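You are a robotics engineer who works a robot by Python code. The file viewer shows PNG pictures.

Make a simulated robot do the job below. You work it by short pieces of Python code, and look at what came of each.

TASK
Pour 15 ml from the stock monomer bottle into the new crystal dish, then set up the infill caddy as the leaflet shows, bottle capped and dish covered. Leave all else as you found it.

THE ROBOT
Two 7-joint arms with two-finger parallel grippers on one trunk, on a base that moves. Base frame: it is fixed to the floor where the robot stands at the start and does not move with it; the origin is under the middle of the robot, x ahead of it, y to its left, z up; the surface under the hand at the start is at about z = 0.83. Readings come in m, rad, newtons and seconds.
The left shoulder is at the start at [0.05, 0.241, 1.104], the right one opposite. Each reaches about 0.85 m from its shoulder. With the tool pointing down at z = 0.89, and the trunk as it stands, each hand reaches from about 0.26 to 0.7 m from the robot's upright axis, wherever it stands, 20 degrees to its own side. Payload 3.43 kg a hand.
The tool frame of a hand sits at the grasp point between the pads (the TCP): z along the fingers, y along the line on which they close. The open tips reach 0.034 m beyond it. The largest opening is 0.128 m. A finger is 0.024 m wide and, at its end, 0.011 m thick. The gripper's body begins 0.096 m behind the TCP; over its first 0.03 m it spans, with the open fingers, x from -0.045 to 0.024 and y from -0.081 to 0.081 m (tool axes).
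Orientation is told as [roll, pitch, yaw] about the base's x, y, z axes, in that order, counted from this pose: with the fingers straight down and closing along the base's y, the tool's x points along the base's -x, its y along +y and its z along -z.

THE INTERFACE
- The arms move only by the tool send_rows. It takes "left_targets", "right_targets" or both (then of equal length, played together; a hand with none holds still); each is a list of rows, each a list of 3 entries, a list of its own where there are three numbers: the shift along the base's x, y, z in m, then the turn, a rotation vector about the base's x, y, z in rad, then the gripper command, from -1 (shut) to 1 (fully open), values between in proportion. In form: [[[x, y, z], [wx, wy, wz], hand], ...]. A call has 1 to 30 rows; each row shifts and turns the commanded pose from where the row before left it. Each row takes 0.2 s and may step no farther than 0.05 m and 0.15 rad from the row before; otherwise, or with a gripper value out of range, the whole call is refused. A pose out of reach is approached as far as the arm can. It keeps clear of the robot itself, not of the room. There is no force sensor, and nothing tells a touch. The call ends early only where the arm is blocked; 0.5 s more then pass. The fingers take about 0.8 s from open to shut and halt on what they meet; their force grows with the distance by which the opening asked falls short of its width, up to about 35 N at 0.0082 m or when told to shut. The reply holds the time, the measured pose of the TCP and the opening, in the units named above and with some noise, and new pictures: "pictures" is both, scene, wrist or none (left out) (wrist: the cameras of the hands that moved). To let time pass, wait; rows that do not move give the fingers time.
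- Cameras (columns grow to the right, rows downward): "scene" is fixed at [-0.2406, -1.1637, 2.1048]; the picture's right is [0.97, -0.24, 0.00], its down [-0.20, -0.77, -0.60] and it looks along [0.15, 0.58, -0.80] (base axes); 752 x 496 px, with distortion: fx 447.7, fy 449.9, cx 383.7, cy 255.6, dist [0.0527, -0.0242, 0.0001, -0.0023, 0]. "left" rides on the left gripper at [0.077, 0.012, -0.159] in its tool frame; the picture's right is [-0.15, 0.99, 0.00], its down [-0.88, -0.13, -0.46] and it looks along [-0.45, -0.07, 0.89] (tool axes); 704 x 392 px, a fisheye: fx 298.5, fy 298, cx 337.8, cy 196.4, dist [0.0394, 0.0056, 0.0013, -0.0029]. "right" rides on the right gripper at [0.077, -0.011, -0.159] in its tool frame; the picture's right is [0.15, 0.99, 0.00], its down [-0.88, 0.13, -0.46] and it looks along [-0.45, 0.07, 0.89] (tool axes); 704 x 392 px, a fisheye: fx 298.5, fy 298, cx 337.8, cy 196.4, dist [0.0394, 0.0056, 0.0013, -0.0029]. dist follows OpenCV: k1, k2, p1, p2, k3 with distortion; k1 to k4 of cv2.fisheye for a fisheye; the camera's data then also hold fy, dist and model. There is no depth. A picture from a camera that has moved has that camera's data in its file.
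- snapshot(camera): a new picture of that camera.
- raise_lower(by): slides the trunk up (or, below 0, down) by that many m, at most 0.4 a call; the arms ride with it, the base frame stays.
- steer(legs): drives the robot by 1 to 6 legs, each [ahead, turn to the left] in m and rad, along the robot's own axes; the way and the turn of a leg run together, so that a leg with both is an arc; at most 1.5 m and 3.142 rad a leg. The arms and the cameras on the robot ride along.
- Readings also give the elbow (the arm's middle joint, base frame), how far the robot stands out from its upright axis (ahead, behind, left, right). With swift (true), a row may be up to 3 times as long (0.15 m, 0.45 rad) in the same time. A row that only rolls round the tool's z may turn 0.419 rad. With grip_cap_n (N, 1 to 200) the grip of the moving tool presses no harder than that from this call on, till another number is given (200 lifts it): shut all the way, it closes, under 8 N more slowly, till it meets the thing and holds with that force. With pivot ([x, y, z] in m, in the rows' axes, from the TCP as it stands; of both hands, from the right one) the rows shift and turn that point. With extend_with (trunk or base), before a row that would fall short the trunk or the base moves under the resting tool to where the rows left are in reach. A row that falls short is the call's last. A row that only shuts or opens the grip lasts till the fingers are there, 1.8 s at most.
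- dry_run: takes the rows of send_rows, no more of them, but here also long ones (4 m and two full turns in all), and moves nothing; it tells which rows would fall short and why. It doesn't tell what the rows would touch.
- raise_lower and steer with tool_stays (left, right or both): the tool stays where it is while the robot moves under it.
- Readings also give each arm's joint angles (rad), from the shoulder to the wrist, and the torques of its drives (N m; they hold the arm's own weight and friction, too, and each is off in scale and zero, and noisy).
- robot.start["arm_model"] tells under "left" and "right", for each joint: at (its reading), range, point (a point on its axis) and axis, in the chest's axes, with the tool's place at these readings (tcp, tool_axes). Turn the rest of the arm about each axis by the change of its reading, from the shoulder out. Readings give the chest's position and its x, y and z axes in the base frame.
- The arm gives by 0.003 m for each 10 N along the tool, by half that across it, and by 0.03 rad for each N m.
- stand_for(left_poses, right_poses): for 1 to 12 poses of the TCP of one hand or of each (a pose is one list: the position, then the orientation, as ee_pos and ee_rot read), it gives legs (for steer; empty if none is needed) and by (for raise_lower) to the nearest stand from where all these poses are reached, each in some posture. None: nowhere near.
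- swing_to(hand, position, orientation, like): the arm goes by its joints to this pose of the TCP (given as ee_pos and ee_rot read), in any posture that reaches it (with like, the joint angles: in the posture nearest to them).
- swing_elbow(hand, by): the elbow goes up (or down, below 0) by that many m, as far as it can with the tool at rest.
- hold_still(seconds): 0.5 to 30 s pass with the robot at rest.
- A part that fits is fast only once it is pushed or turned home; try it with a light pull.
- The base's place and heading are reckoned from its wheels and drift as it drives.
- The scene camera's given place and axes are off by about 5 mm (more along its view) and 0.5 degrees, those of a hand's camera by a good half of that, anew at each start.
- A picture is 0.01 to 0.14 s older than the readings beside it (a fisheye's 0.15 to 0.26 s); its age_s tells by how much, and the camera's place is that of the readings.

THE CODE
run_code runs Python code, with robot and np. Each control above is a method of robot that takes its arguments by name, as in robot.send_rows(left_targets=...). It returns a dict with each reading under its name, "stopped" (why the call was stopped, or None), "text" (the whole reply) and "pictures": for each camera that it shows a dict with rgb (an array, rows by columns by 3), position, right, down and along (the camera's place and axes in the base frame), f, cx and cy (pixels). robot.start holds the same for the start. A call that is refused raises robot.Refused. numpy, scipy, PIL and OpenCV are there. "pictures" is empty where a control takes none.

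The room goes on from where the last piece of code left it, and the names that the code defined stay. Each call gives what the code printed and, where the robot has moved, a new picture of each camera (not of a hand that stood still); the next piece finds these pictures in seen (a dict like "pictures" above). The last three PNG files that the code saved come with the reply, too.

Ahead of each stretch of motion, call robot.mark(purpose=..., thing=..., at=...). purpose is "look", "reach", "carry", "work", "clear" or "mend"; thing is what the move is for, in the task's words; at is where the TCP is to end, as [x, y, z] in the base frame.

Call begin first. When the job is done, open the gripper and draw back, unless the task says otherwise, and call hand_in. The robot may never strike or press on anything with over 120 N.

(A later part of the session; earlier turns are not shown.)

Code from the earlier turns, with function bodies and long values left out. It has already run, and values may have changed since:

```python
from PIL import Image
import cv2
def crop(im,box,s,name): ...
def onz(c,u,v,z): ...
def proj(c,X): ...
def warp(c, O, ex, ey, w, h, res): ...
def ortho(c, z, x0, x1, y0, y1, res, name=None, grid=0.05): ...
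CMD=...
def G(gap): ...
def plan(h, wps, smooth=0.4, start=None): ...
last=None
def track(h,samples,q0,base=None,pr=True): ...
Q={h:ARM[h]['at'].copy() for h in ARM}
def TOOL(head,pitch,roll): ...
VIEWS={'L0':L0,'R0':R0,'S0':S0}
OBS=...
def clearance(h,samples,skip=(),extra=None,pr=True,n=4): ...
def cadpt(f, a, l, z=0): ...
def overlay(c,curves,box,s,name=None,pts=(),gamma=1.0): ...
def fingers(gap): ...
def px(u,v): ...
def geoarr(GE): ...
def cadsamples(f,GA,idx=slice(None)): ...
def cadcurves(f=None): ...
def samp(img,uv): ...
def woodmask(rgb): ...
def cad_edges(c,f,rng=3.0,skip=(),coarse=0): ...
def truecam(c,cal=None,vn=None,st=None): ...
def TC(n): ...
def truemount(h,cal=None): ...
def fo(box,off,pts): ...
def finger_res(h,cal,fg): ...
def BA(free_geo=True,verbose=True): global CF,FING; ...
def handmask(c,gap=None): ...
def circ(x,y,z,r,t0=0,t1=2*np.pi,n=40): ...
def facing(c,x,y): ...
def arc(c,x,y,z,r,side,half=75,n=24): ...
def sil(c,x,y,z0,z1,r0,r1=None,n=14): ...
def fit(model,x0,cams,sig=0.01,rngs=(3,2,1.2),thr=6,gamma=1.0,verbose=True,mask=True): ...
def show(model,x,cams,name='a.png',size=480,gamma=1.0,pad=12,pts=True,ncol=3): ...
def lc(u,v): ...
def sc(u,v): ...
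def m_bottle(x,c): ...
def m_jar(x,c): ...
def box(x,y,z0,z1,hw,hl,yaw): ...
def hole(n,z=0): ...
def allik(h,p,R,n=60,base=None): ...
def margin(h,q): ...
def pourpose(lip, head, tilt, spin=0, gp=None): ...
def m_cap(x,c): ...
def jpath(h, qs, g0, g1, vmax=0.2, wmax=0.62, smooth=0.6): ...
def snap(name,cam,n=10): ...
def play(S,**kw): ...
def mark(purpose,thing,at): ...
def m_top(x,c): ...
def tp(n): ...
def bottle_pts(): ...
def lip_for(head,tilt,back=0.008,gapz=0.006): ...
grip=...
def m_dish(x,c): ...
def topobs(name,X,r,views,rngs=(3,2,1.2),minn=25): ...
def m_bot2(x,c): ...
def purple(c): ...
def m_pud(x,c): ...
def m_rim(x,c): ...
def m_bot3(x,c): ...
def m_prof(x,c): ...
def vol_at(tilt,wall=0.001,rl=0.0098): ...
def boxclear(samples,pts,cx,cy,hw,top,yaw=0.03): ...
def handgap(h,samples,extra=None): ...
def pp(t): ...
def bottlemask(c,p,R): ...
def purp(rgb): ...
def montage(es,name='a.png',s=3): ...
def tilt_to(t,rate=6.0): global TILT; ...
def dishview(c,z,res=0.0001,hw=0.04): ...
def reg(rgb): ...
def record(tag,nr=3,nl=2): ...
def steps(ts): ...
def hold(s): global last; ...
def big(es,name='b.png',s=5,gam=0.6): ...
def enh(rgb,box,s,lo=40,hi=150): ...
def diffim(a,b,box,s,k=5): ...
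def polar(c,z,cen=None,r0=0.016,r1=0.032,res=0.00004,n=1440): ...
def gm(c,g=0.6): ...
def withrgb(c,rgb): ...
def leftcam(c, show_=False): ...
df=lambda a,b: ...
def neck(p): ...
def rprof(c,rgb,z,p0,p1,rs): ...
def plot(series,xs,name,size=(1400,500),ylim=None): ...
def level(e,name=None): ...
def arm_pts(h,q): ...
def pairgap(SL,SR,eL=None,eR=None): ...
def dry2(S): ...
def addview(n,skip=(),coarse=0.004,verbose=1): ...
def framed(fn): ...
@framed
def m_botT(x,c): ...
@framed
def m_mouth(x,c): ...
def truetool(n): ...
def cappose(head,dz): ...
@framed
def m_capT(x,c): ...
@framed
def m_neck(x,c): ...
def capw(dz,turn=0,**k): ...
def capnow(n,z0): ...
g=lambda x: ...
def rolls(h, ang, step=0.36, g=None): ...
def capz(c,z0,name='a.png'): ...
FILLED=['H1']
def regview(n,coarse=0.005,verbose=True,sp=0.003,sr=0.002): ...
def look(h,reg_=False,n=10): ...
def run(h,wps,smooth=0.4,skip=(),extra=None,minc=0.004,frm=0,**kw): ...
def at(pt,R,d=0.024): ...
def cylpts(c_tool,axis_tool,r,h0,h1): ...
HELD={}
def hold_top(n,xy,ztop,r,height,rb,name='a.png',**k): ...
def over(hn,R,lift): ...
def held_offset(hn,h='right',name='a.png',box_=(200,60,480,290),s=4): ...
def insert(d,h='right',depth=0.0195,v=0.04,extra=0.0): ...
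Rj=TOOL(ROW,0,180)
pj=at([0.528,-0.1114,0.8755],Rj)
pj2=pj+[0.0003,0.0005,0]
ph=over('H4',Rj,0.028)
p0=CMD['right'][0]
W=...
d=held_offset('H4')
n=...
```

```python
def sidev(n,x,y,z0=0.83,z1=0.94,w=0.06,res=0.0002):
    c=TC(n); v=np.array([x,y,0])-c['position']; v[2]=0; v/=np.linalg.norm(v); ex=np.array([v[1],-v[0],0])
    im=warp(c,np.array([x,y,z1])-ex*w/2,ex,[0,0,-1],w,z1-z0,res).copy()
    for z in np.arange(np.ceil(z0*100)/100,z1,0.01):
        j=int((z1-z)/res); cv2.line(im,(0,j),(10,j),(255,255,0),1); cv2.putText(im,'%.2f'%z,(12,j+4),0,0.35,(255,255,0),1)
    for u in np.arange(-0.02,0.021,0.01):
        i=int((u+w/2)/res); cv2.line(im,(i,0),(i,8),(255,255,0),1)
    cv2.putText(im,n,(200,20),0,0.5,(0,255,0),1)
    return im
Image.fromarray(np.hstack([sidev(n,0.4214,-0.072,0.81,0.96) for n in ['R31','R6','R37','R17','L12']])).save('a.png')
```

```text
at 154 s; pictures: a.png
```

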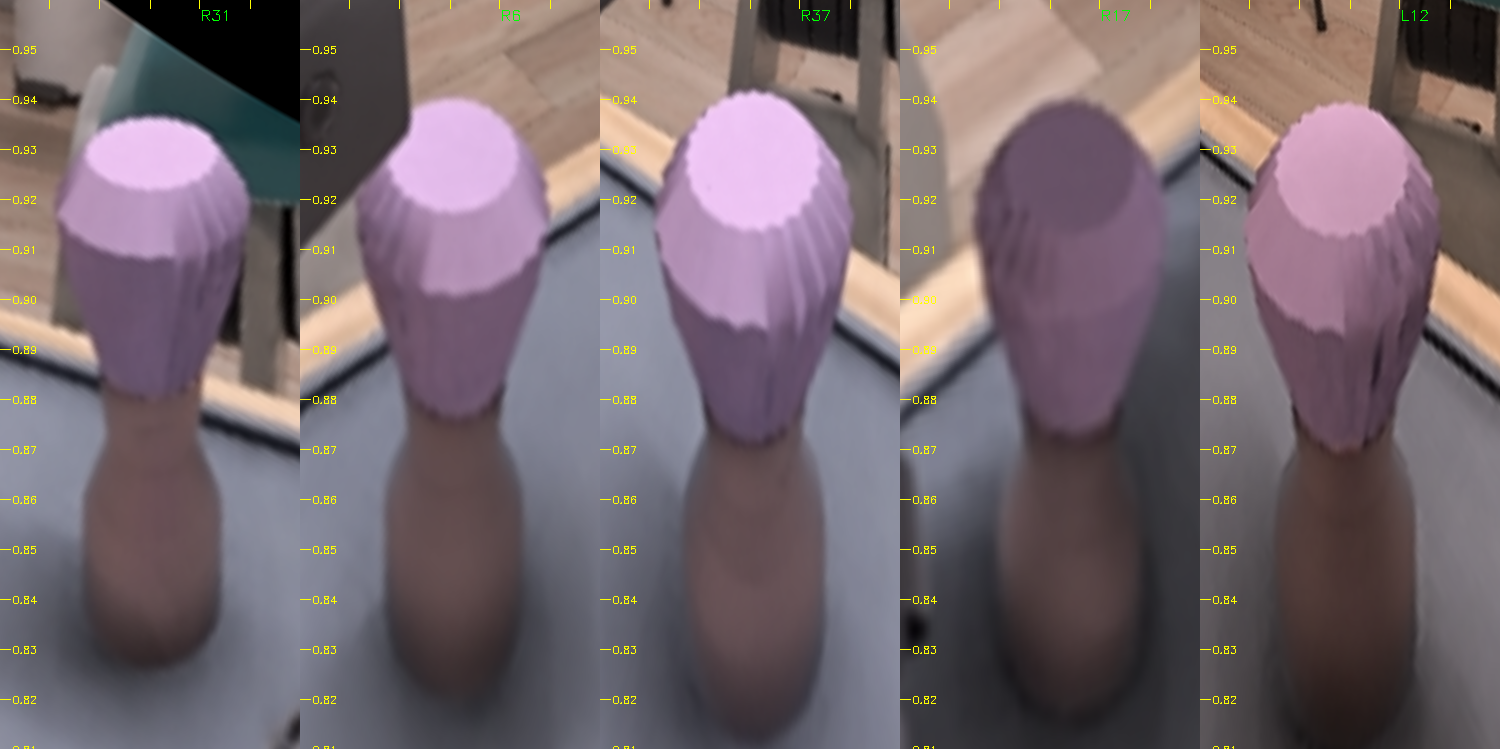

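```python
FILLED.append('H4'); OBS['ojar']=(*hole('H4')[:2],0.027,0.889)
def m_dust(x,c):
    X,Y,zt=x[:3]
    return [circ(X,Y,zt,x[3])]+sil(c,X,Y,0.842,0.858,x[4])+sil(c,X,Y,zt-0.038,zt-0.016,x[5],x[6])
cams=[TC(n) for n in ['R31','R37','R36','R34' if 0 else 'R17','L12']]
xd=fit(m_dust,[0.4214,-0.072,0.929,0.0132,0.0137,0.0115,0.018],cams,sig=0.003)
show(m_dust,xd,cams,'a.png',size=400)
for pitch in (45,55):
  for head in (-13,0,15,30,45,60,76):
    R=TOOL(head,pitch,180); p=at([*hole('H5')[:2],0.879],R,0.026)
    print(pitch,head,end=' '); clearance('right',[[p,R,G(0.036)]],n=4)
    s=plan('right',[dict(p=p+[0,0,0.05],R=R),dict(p=p)]); track('right',s,Q['right'])
```

```text
fit [ 0.4212 -0.0716  0.9296  0.0132  0.0141  0.0121  0.0188] +- [0.2 0.1 0.1 0.  0.1 0.1 0.1] n [89, 86, 92, 21, 23] med px 0.24
45 -13 right clear: ojar 0.002@0, desk 0.032@0, wsmall 0.035@0, wjar 0.068@0
right err 0.0000 margin 0.37 minelbz 1.10 q [ 1.53  1.93 -1.69  2.14 -2.1   0.75  0.66] elbow [ 0.03 -0.54  1.11]
45 0 right clear: ojar 0.001@0, wsmall 0.027@0, desk 0.032@0, wjar 0.070@0
right err 0.0000 margin 0.37 minelbz 1.10 q [ 1.53  1.95 -1.68  2.02 -1.69  0.65  0.1 ] elbow [ 0.02 -0.54  1.11]
45 15 right clear: ojar -0.000@0, wsmall 0.021@0, desk 0.032@0, wjar 0.069@0
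right err 0.0000 margin 0.37 minelbz 1.10 q [ 1.57  1.92 -1.7   1.83 -1.23  0.73 -0.54] elbow [ 0.03 -0.54  1.1 ]
45 30 right clear: ojar 0.003@0, wsmall 0.021@0, desk 0.032@0, wjar 0.070@0
right err 0.0000 margin 0.37 minelbz 1.10 q [ 1.56  1.83 -1.69  1.62 -0.93  0.92 -1.01] elbow [ 0.06 -0.55  1.1 ]
45 45 right clear: ojar 0.009@0, wsmall 0.026@0, desk 0.032@0, wjar 0.075@0
right err 0.0000 margin 0.37 minelbz 1.10 q [ 1.5   1.7  -1.65  1.37 -0.76  1.16 -1.34] elbow [ 0.1  -0.55  1.1 ]
45 60 right clear: ojar 0.015@0, wsmall 0.031@0, desk 0.032@0, black 0.072@0
right err 0.0000 margin 0.37 minelbz 1.10 q [ 1.44  1.53 -1.58  1.08 -0.72  1.43 -1.61] elbow [ 0.15 -0.55  1.1 ]
45 76 right clear: ojar 0.021@0, desk 0.032@0, wsmall 0.032@0, leaflet 0.077@0
right err 0.0000 margin 0.23 minelbz 1.09 q [ 1.44  1.29 -1.56  0.71 -0.77  1.74 -1.89] elbow [ 0.22 -0.53  1.09]
55 -13 right clear: ojar 0.002@0, desk 0.032@0, wsmall 0.034@0, wjar 0.068@0
right err 0.0000 margin 0.30 minelbz 1.09 q [ 1.65  2.02 -1.9   2.2  -2.43  0.58  0.85] elbow [ 0.   -0.53  1.09]
55 0 right clear: ojar 0.001@0, wsmall 0.026@0, desk 0.032@0, wjar 0.070@0
right err 0.0000 margin 0.37 minelbz 1.10 q [ 1.5   2.03 -1.79  2.05 -1.76  0.35  0.1 ] elbow [ 0.   -0.53  1.11]
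55 15 right clear: ojar 0.000@0, wsmall 0.017@0, desk 0.032@0, wjar 0.069@0
right err 0.0000 margin 0.37 minelbz 1.09 q [ 1.62  1.99 -1.84  1.84 -0.98  0.54 -0.84] elbow [ 0.01 -0.53  1.09]
55 30 right clear: ojar 0.003@0, wsmall 0.014@0, desk 0.032@0, wjar 0.071@0
right err 0.0000 margin 0.37 minelbz 1.10 q [ 1.59  1.88 -1.82  1.59 -0.64  0.82 -1.3 ] elbow [ 0.05 -0.54  1.1 ]
55 45 right clear: ojar 0.010@0, wsmall 0.017@0, desk 0.032@0, black 0.065@0
right err 0.0000 margin 0.37 minelbz 1.10 q [ 1.46  1.71 -1.73  1.3  -0.47  1.13 -1.59] elbow [ 0.1  -0.55  1.1 ]
55 60 right clear: ojar 0.016@0, wsmall 0.022@0, desk 0.032@0, black 0.049@0
right err 0.0000 margin 0.37 minelbz 1.09 q [ 1.34  1.5  -1.61  0.95 -0.46  1.48 -1.78] elbow [ 0.16 -0.55  1.09]
55 76 right clear: ojar 0.022@0, wsmall 0.023@0, desk 0.032@0, black 0.056@0
right err 0.0001 margin 0.06 minelbz 1.07 q [ 1.34  1.13 -1.55  0.31 -0.6   1.94 -2.06] elbow [ 0.27 -0.51  1.07]
at 154 s; pictures: a.png
```

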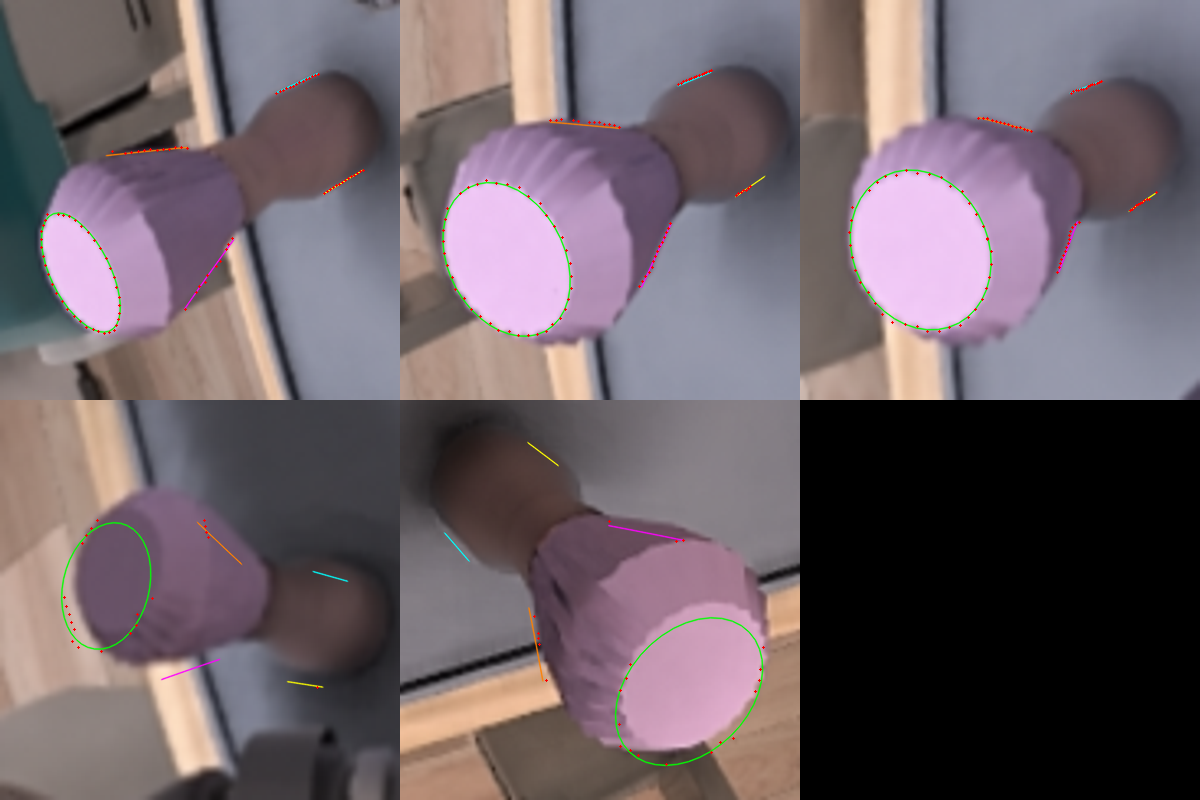

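```python
Rd=TOOL(88,52,180); pd_=at([0.4212,-0.0716,0.878],Rd,0.026); p0=CMD['right'][0]
W=[dict(p=p0+[0,0,0.045],v=0.15),dict(p=[0.46,-0.37,0.985],R=TOOL(80,18,180)),dict(p=pd_-0.075*Rd[:,2],R=Rd,g=G(0.052)),dict(p=pd_,v=0.12)]
s=plan('right',W,0.5,start=[p0,CMD['right'][1],G(0.068)])
clearance('right',s[1:],n=6); q,_,_=track('right',s,Q['right'])
Re=TOOL(58,52,180); pe=at([*hole('H5')[:2],0.879+0.028],Re,0.026)
W2=[dict(p=pd_+[0,0,0.055],v=0.15),dict(p=[0.44,-0.30,0.96],R=TOOL(70,52,180)),dict(p=[0.44,-0.50,0.96],R=Re),dict(p=pe+[0,0,0.015]),dict(p=pe,v=0.1)]
s2=plan('right',W2,0.5,start=[pd_,Rd,G(0.024)])
ex=cylpts(Rd.T@(np.array([0.4212,-0.0716,0.9296])-pd_),Rd.T@[0,0,1.],0.016,-0.093,0)
clearance('right',s2[1:],skip=('dust',),extra=ex,n=6)
for i in range(0,len(s2),3): q,_,_=track('right',s2[i:i+3],q)
```

```text
right clear: ojar 0.007@0, dust 0.008@12, dish 0.029@14, desk 0.031@14, wjar 0.031@1, bottle 0.041@9
right err 0.0000 margin 0.26 minelbz 1.08 q [ 1.42  1.21 -1.65  2.24 -1.12  0.69 -0.83] elbow [ 0.25 -0.52  1.08]
right clear: ojar 0.007@12, desk 0.026@0, wsmall 0.046@15, wjar 0.046@9, dish 0.047@0, bottle 0.047@3
right err 0.0000 margin 0.25 minelbz 1.08 q [ 1.48  1.26 -1.56  2.26 -1.06  0.78 -0.77] elbow [ 0.23 -0.53  1.09]
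right err 0.0000 margin 0.25 minelbz 1.10 q [ 1.48  1.57 -1.49  2.21 -0.87  0.93 -0.98] elbow [ 0.14 -0.55  1.1 ]
right err 0.0000 margin 0.36 minelbz 1.11 q [ 1.47  1.79 -1.49  2.   -0.73  1.1  -1.2 ] elbow [ 0.07 -0.55  1.11]
right err 0.0000 margin 0.61 minelbz 1.11 q [ 1.46  1.84 -1.49  1.65 -0.66  1.29 -1.39] elbow [ 0.06 -0.55  1.11]
right err 0.0000 margin 0.56 minelbz 1.10 q [ 1.43  1.61 -1.52  1.15 -0.62  1.45 -1.58] elbow [ 0.13 -0.55  1.1 ]
right err 0.0000 margin 0.54 minelbz 1.10 q [ 1.4   1.56 -1.53  1.06 -0.59  1.46 -1.63] elbow [ 0.14 -0.55  1.1 ]
at 154 s; pictures: none, as the robot has not moved
```

```python
mark('clear','orange jar',p0+[0,0,0.045])
grip('right',G(0.068))
mark('reach','dust brush',pd_)
run('right',W,0.5,frm=1)
n=look('right',False)
c=TC(n); x=fit(m_dust,xd,[c],sig=[.004,.004,1e-4,1e-4,1e-4,1e-4,1e-4],rngs=(4,2,1.2))
p,R=truetool(n); print('axis point in tool',(R.T@(np.array([x[0],x[1],0.878])-p)*1000).round(1))
_=show(m_dust,x,[c],'a.png',size=600,pad=40)
```

```text
right t 154.6 pos [ 0.5209 -0.4789  0.9033] err [-0.2867  0.6664  0.3574] roterr [-0.0046  0.0021 -0.0042] gap 0.0674 q [ 1.66  1.28 -1.57  1.54 -1.55  1.66 -1.08] elb [ 0.23 -0.53  1.12]
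right clear: ojar 0.007@0, dust 0.008@12, dish 0.029@14, desk 0.031@14
right t 158.3 pos [ 0.4221 -0.0918  0.8942] err [1.615  0.2758 0.1928] roterr [-0.0024  0.005  -0.004 ] gap 0.052 q [ 1.43  1.2  -1.66  2.23 -1.12  0.68 -0.83] elb [ 0.25 -0.52  1.09]
fit [ 0.4228 -0.0729  0.9295  0.0131  0.0137  0.012   0.0187] +- [0.1 0.1 0.1 0.1 0.1 0.2 0.1] n [93] med px 0.19
axis point in tool [-0.6  0.8 24.5]
at 158 s; pictures: scene, right, a.png
```

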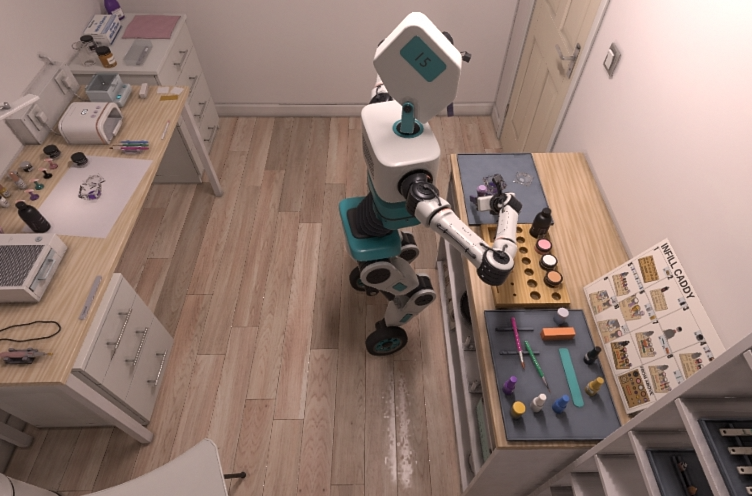

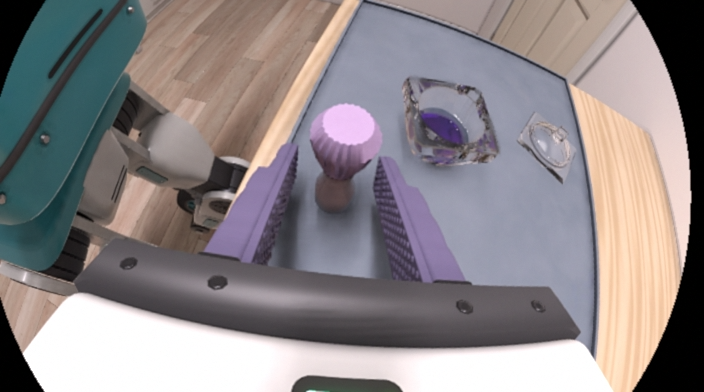

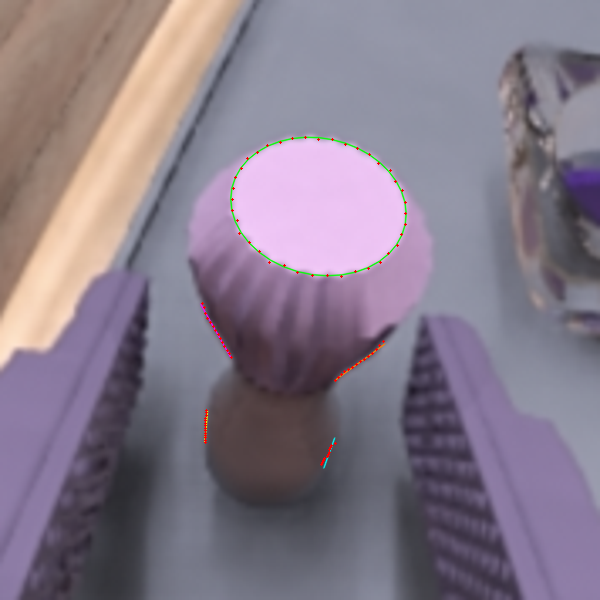

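```python
grip('right',-1,grip_cap_n=15)
n=look('right',False); c=TC(n)
def m_dust2(x,c):
    X,Y,zt,Xb,Yb=x[:5]
    return [circ(X,Y,zt,0.0131),arc(c,Xb,Yb,x[5],0.0137,1,half=55)]
x1=fit(m_top,[x[0],x[1],0.9295,0.0131],[c],sig=[.004,.004,1e-5,.0005],rngs=(5,3,2,1.2)); print(x[:2],x1[:2])
Image.fromarray(overlay(c,[circ(*x1[:4]),circ(x1[0],x1[1],0.839,0.0137),circ(x[0],x[1],0.839,0.0137)],(280,80,410,240),6,gamma=0.7)).save('a.png')
```

```text
right t 160.3 pos [ 0.4222 -0.0917  0.8945] err [1.715  0.3758 0.4928] roterr [-0.0024  0.0044 -0.0048] gap 0.0237 q [ 1.43  1.2  -1.66  2.23 -1.12  0.68 -0.83] elb [ 0.25 -0.52  1.09]
fit [ 0.4222 -0.0724  0.9295  0.0132] +- [0.1 0.1 0.  0.1] n [40] med px 0.25
[ 0.4228 -0.0729] [ 0.4222 -0.0724]
at 160 s; pictures: scene, right, a.png
```

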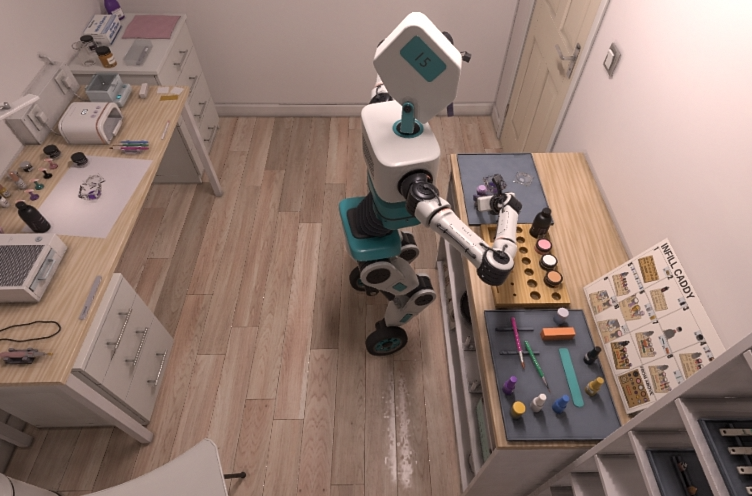

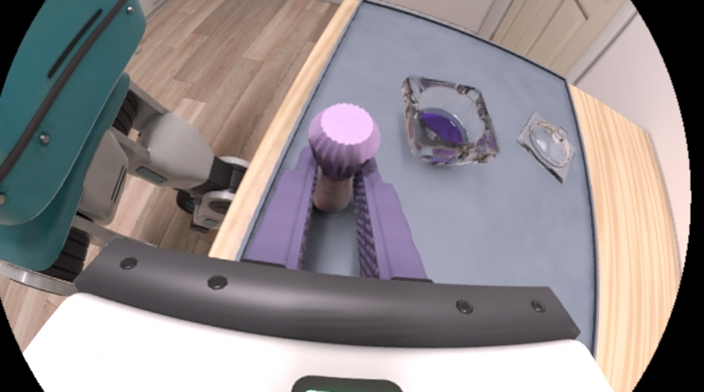

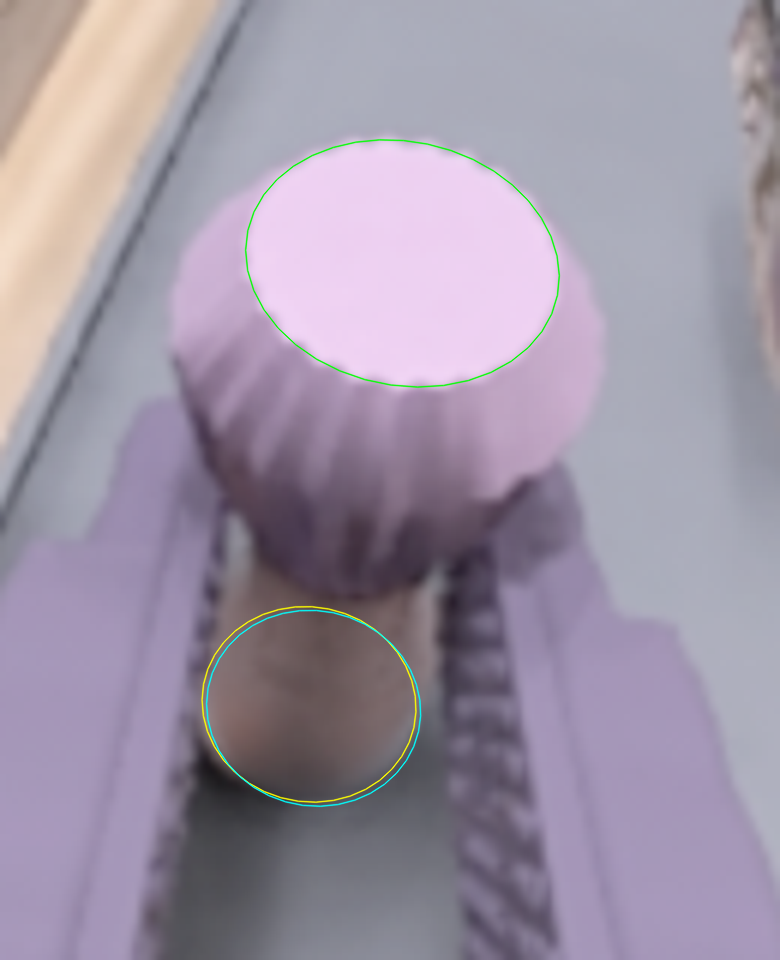

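```python
p,R=truetool(n)
HELD.update(top=R.T@(x1[:3]-p),up=R.T@[0,0,1.],h=0.9295-0.837,r=0.0139,rt=0.0131,zg=CMD['right'][0][2],zt=p[2]); HELD['pts']=np.vstack([cylpts(HELD['top'],HELD['up'],0.014,-HELD['h'],0),cylpts(HELD['top'],HELD['up'],0.019,-0.02,-0.008)])
del OBS['dust']
Re=TOOL(62,52,180); ph=over('H5',Re,0.028); p0=CMD['right'][0]
mark('carry','dust brush',ph-[0,0,0.025])
W2=[dict(p=p0+[0,0,0.055],v=0.15),dict(p=[0.462,-0.30,0.965],R=TOOL(78,52,180)),dict(p=[0.455,-0.48,0.965],R=TOOL(72,52,180)),dict(p=ph+[0,0,0.025],R=Re),dict(p=ph,v=0.1)]
s2=plan('right',W2,0.5); clearance('right',[[a,b,G(0.024)] for a,b,_ in s2[1:]],extra=HELD['pts'],n=6)
q=Q['right']
for i in range(0,len(s2),3): q,_,_=track('right',s2[i:i+3],q)
run('right',W2,0.5,extra=HELD['pts'],frm=1,minc=0.008)
d=held_offset('H5',box_=(240,70,440,270),s=5)
```

```text
right clear: ojar 0.005@12, desk 0.027@0, bottle 0.034@3, wjar 0.037@9, wsmall 0.047@15, dish 0.047@0
right err 0.0000 margin 0.26 minelbz 1.09 q [ 1.49  1.25 -1.57  2.25 -1.04  0.78 -0.79] elbow [ 0.24 -0.53  1.1 ]
right err 0.0000 margin 0.28 minelbz 1.10 q [ 1.48  1.5  -1.49  2.11 -0.82  1.01 -1.06] elbow [ 0.16 -0.55  1.11]
right err 0.0000 margin 0.49 minelbz 1.11 q [ 1.47  1.64 -1.47  1.82 -0.7   1.25 -1.31] elbow [ 0.12 -0.55  1.11]
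right err 0.0000 margin 0.51 minelbz 1.11 q [ 1.45  1.66 -1.46  1.43 -0.65  1.5  -1.52] elbow [ 0.11 -0.55  1.11]
right err 0.0000 margin 0.44 minelbz 1.10 q [ 1.4   1.51 -1.48  1.   -0.63  1.56 -1.65] elbow [ 0.16 -0.55  1.1 ]
right err 0.0000 margin 0.46 minelbz 1.10 q [ 1.37  1.5  -1.49  0.97 -0.61  1.54 -1.69] elbow [ 0.16 -0.55  1.1 ]
right clear: ojar 0.005@12, desk 0.027@0, bottle 0.034@3, wjar 0.037@9
Traceback (most recent call last):
  File "code99", line 10, in <module>
    run('right',W2,0.5,extra=HELD['pts'],frm=1,minc=0.008)
    ~~~^^^^^^^^^^^^^^^^^^^^^^^^^^^^^^^^^^^^^^^^^^^^^^^^^^^
  File "code81", line 20, in run
    if c<minc: raise RuntimeError('too close')
               ^^^^^^^^^^^^^^^^^^^^^^^^^^^^^^^
RuntimeError: too close
at 160 s; pictures: none, as the robot has not moved
```

```python
W2=[dict(p=p0+[0,0,0.055],v=0.15),dict(p=[0.462,-0.30,0.965],R=TOOL(78,52,180)),dict(p=[0.445,-0.50,0.97],R=TOOL(72,52,180)),dict(p=ph+[0,-0.004,0.04],R=Re),dict(p=ph,v=0.1)]
run('right',W2,0.5,extra=HELD['pts'],frm=1,minc=0.008)
d=held_offset('H5',box_=(240,70,440,270),s=5)
```

```text
right clear: ojar 0.018@13, desk 0.027@0, bottle 0.034@3, wjar 0.044@9
right t 164.3 pos [ 0.4961 -0.5535  0.9241] err [-0.1587  1.0038  1.0928] roterr [-0.0002  0.0071 -0.0036] gap 0.0236 q [ 1.38  1.5  -1.48  0.97 -0.62  1.55 -1.66] elb [ 0.16 -0.55  1.1 ]
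R41 reg 170 [-0.3  1.9 -0.6 -0.2  2.7 -1.2] med px 0.11
hole - base mm [ 1.2 -3.  -7.1] lean [ 0.0049 -0.0024]
at 164 s; pictures: scene, right, a.png
```

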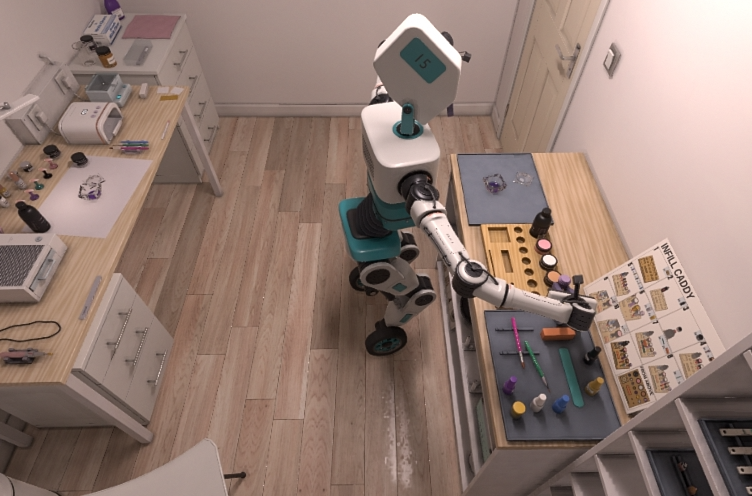

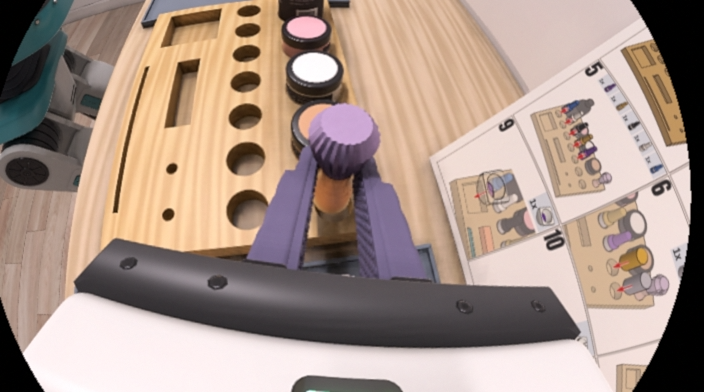

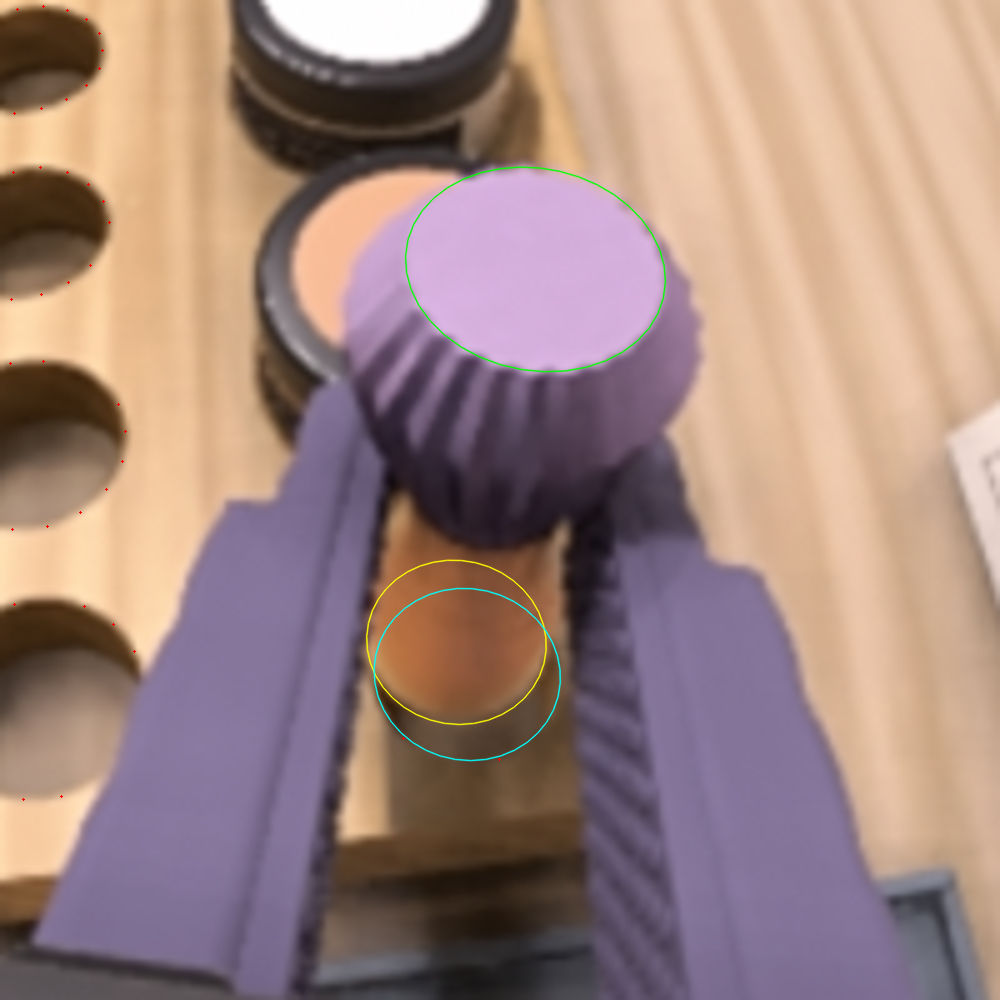

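```python
print(insert(d))
d2=held_offset('H5',box_=(240,70,440,270),s=4)
```

```text
right t 165.8 pos [ 0.4977 -0.5566  0.8963] err [ 0.2007  0.9044 -0.0828] roterr [-0.0011  0.0076  0.0004] gap 0.0236 q [ 1.31  1.47 -1.5   0.92 -0.57  1.52 -1.74] elb [ 0.17 -0.55  1.09]
torque change [-0.1  1.1 -0.2 -0.3 -0.   0.   0. ]
-8.276937728846079e-05
R42 reg 146 [-0.1  2.   1.4  0.7  1.9 -0.6] med px 0.13
hole - base mm [ 0.   0.  19.1] lean [ 0.0037 -0.0028]
at 166 s; pictures: scene, right, a.png
```

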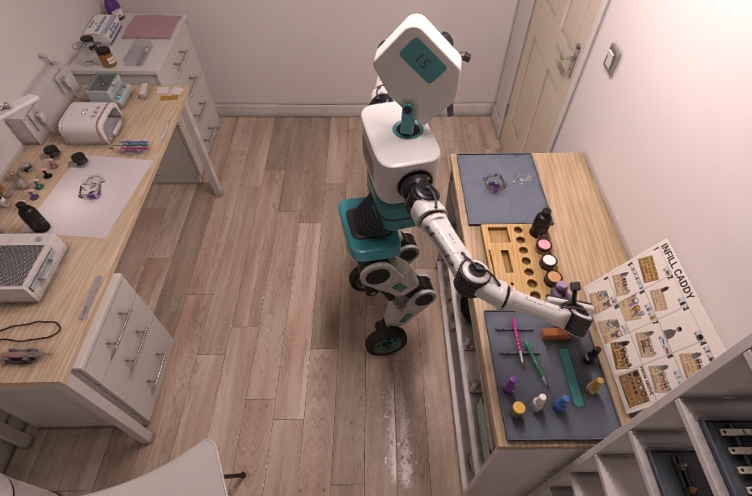

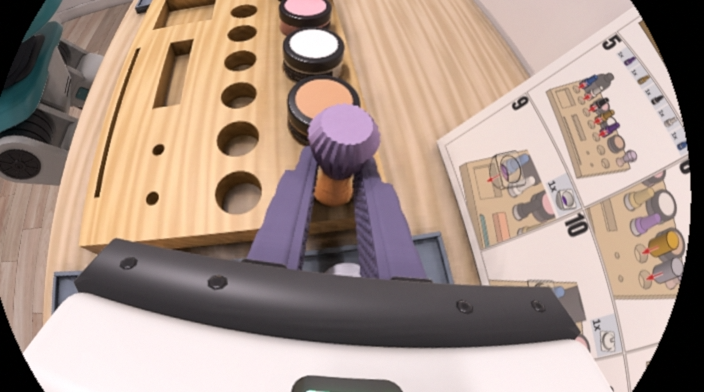

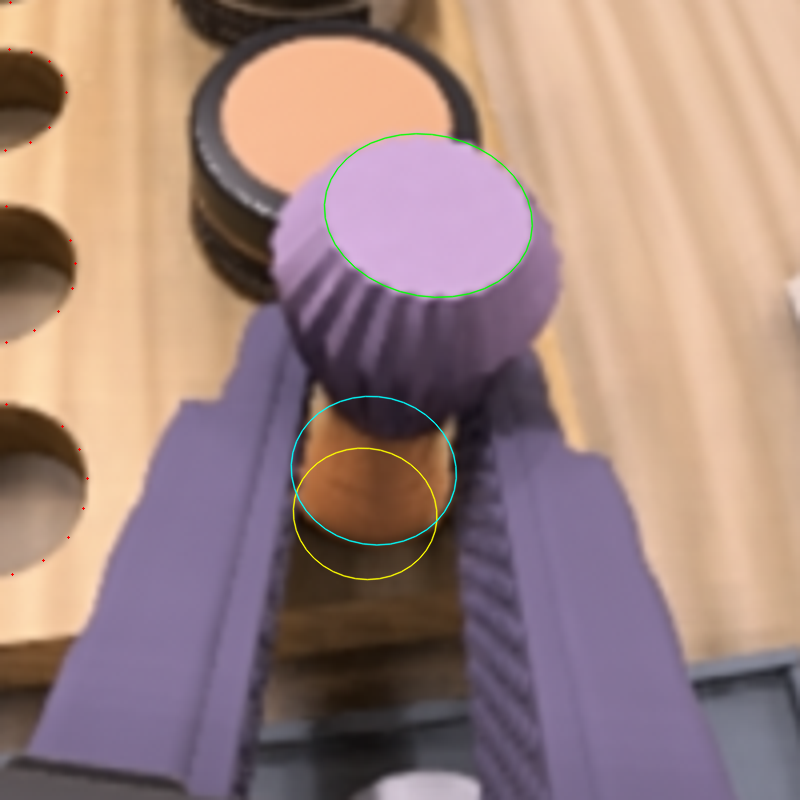

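```python
FILLED.append('H5')
p0,R0,_=CMD['right']; OBS['dustlo']=(*hole('H5')[:2],0.013,0.895); 
Rt=TOOL(-10,12,180); pt_=np.array([0.47,-0.43,1.07])
W=[dict(p=p0-0.05*R0[:,2],v=0.15),dict(p=p0-0.06*R0[:,2]+[0,0,0.06],R=TOOL(50,40,180)),dict(p=pt_,R=Rt)]
s=plan('right',W,0.5,start=[p0,R0,G(0.046)])
OBS['dust']=(*hole('H5')[:2],0.019,0.932)
clearance('right',[[p0,R0,G(0.046)]]+s,n=6); q=Q['right']
for i in range(0,len(s),3): q,_,_=track('right',s[i:i+3],q)
mark('clear','dust brush',pt_)
grip('right',G(0.046))
run('right',W,0.5,minc=0.003)
del OBS['dustlo']
n=look('right',True); print(n); Image.fromarray(VIEWS[n]['rgb'].astype(np.uint8)).resize((1408,784),Image.LANCZOS).save('a.png')
print(last['text'] if 'text' in last else last.keys())
```

```text
right clear: dust 0.002@1, dustlo 0.008@1, ojar 0.018@0, wsmall 0.027@1, desk 0.033@0, black 0.054@1
right err 0.0000 margin 0.38 minelbz 1.09 q [ 1.39  1.49 -1.45  0.86 -0.68  1.63 -1.68] elbow [ 0.16 -0.55  1.1 ]
right err 0.0000 margin 0.38 minelbz 1.10 q [ 1.57  1.64 -1.28  1.25 -1.05  1.58 -1.09] elbow [ 0.12 -0.55  1.11]
right err 0.0000 margin 0.43 minelbz 1.11 q [ 1.59  1.67 -1.15  1.64 -1.29  1.58 -0.36] elbow [ 0.11 -0.55  1.11]
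right err 0.0000 margin 0.17 minelbz 1.11 q [ 1.64  1.5  -1.05  1.82 -1.46  1.84  0.32] elbow [ 0.16 -0.55  1.12]
right err 0.0000 margin 0.06 minelbz 1.12 q [ 2.02  1.36 -1.41  1.84 -1.45  1.95  0.67] elbow [ 0.2  -0.54  1.14]
right t 166.8 pos [ 0.4975 -0.5566  0.8962] err [ 0.0007  0.9044 -0.1828] roterr [-0.0002 -0.0013 -0.0031] gap 0.0456 q [ 1.31  1.48 -1.5   0.93 -0.57  1.51 -1.74] elb [ 0.17 -0.55  1.09]
right clear: dust 0.002@0, dustlo 0.008@0, ojar 0.023@0, wsmall 0.027@0
Traceback (most recent call last):
  File "code102", line 11, in <module>
    run('right',W,0.5,minc=0.003)
    ~~~^^^^^^^^^^^^^^^^^^^^^^^^^^
  File "code81", line 20, in run
    if c<minc: raise RuntimeError('too close')
               ^^^^^^^^^^^^^^^^^^^^^^^^^^^^^^^
RuntimeError: too close
at 167 s; pictures: scene, right
```

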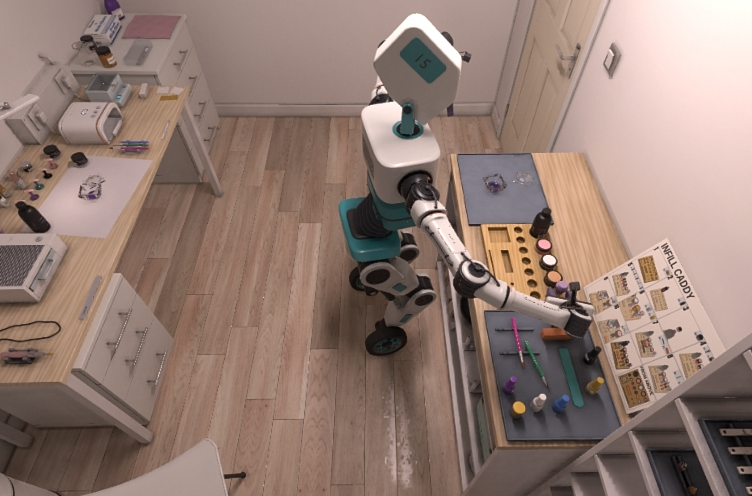

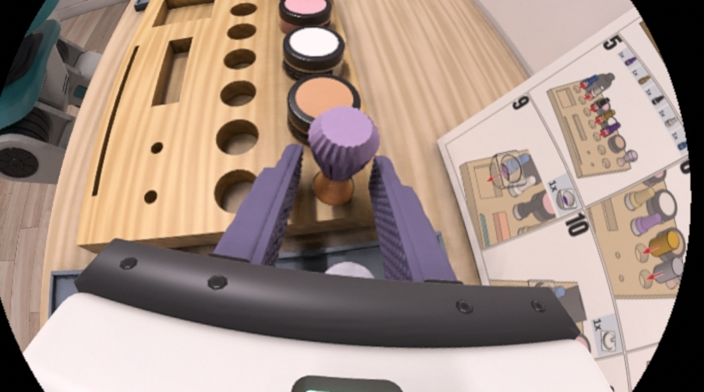

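```python
Rt=TOOL(-10,18,180); pt_=np.array([0.47,-0.44,1.06])
W=[dict(p=p0-0.055*R0[:,2],v=0.15),dict(p=p0-0.06*R0[:,2]+[0,0,0.06],R=TOOL(50,42,180)),dict(p=pt_,R=Rt)]
mark('clear','dust brush',pt_)
run('right',W,0.5,minc=0.003,frm=1)
del OBS['dustlo']
n=look('right',True); print(n); Image.fromarray(VIEWS[n]['rgb'].astype(np.uint8)).resize((1408,784),Image.LANCZOS).save('a.png')
print(last['text'] if 'text' in last else last.keys())
```

```text
right clear: dust 0.002@0, dustlo 0.009@0, wsmall 0.027@0, ojar 0.037@0
Traceback (most recent call last):
  File "code103", line 4, in <module>
    run('right',W,0.5,minc=0.003,frm=1)
    ~~~^^^^^^^^^^^^^^^^^^^^^^^^^^^^^^^^
  File "code81", line 20, in run
    if c<minc: raise RuntimeError('too close')
               ^^^^^^^^^^^^^^^^^^^^^^^^^^^^^^^
RuntimeError: too close
at 167 s; pictures: none, as the robot has not moved
```

```python
run('right',W,0.5,minc=0.003,frm=2)
del OBS['dustlo']
n=look('right',True); print(n); Image.fromarray(VIEWS[n]['rgb'].astype(np.uint8)).resize((1408,784),Image.LANCZOS).save('a.png')
print(last['text'] if 'text' in last else last.keys())
```

```text
right clear: dust 0.010@0, dustlo 0.026@0, wsmall 0.032@0, ojar 0.059@0
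right t 170.3 pos [ 0.47   -0.4414  1.0604] err [ 0.  -1.4  0.4] roterr [-0.0001 -0.0059 -0.0007] gap 0.0456 q [ 1.61  1.44 -1.    1.94 -1.54  1.9   0.65] elb [ 0.18 -0.55  1.12]
R43 reg 160 [-0.3  0.6 -1.1  0.5  0.1 -1.6] med px 0.12
R43
t: 170.3
left_ee_pos: [0.3982, 0.2898, 1.0596]
left_ee_rot: [0.006, 0.208, 2.966]
left_finger_gap: 0.0801
left_joint angles: [1.981, 1.281, -1.271, 2.25, 1.967, -1.876, -2.262]
left_joint torques: [6.21, -3.04, 4.03, -2.94, -0.13, 0.24, 0.06]
left_elbow: [0.2174, 0.5317, 1.1541]
right_ee_pos: [0.47, -0.4414, 1.0604]
right_ee_rot: [-0.001, 0.32, 2.966]
right_finger_gap: 0.0456
right_joint angles: [1.613, 1.44, -0.995, 1.936, -1.541, 1.895, 0.648]
right_joint torques: [4.36, -0.97, 3.84, -1.21, -0.01, -0.36, -0.11]
right_elbow: [0.1763, -0.5455, 1.1202]
right joints allow a turn about the tool's z of: [2.269, -3.665]
trunk travel left (down, up): [-0.274, 0.127]
robot x, y, heading: [0.0693, 0.0035, -0.004]
stands out: [0.44, 0.28, 0.598, 0.609]
chest position: [0.0708, 0.0004, 1.1057]
chest axes: [[1.0, -0.0021, 0.0003], [0.0021, 1.0, 0.0], [-0.0003, 0.0, 1.0]]
at 170 s; pictures: scene, right, a.png
```

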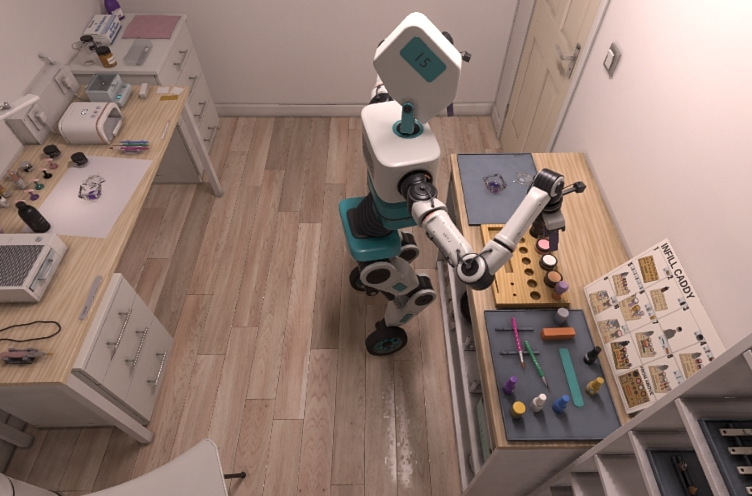

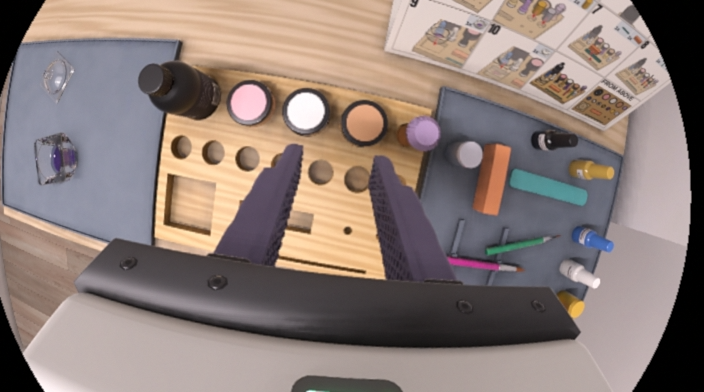

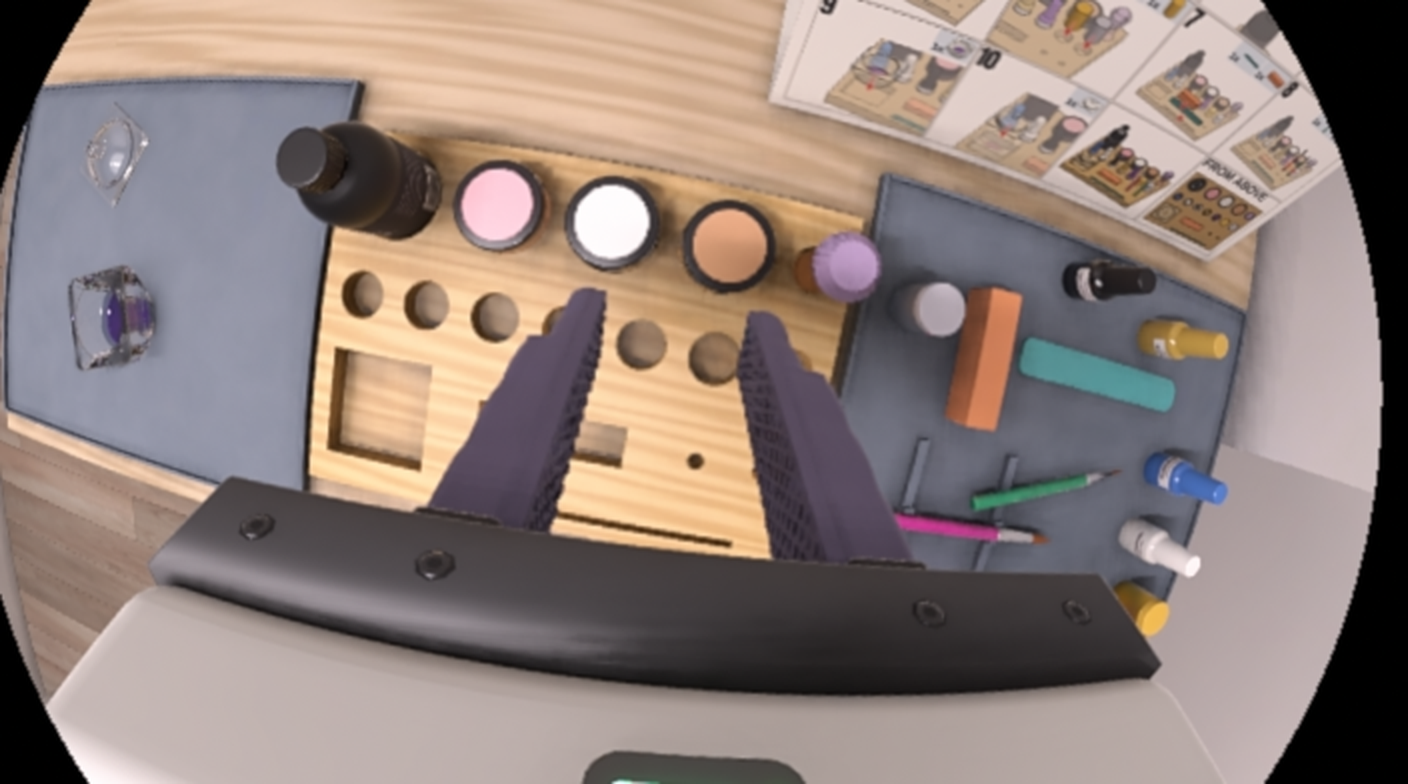

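```python
A_=np.array([0.975,-0.222,0]);L_=np.array([0.222,0.975,0])
snap('S4','scene',10); cs=TC('S4')
for uv in [(500,494),(620,418),(740,342),(470,490),(600,445)]:
    for z in (0.83,1.1,1.4):
        X=onz(cs,*uv,z); print(uv,z,'a %.3f l %.3f'%(X@A_,X@L_))
crop(cs,(420,280,752,496),4,'a.png') if False else Image.fromarray(cs['rgb'].astype(np.uint8)).crop((420,280,752,496)).resize((1328,864),Image.LANCZOS).save('a.png')
_=ortho(TC('R43'),0.837,0.15,0.65,-1.0,-0.5,0.0005,'b.png')
```

```text
(500, 494) 0.83 a 0.329 l -0.974
(500, 494) 1.1 a 0.264 l -1.019
(500, 494) 1.4 a 0.193 l -1.069
(620, 418) 0.83 a 0.698 l -0.794
(620, 418) 1.1 a 0.555 l -0.877
(620, 418) 1.4 a 0.397 l -0.969
(740, 342) 0.83 a 1.145 l -0.572
(740, 342) 1.1 a 0.908 l -0.702
(740, 342) 1.4 a 0.645 l -0.847
(470, 490) 0.83 a 0.254 l -0.964
(470, 490) 1.1 a 0.205 l -1.011
(470, 490) 1.4 a 0.152 l -1.064
(600, 445) 0.83 a 0.619 l -0.863
(600, 445) 1.1 a 0.494 l -0.932
(600, 445) 1.4 a 0.354 l -1.008
at 170 s; pictures: a.png, b.png
```

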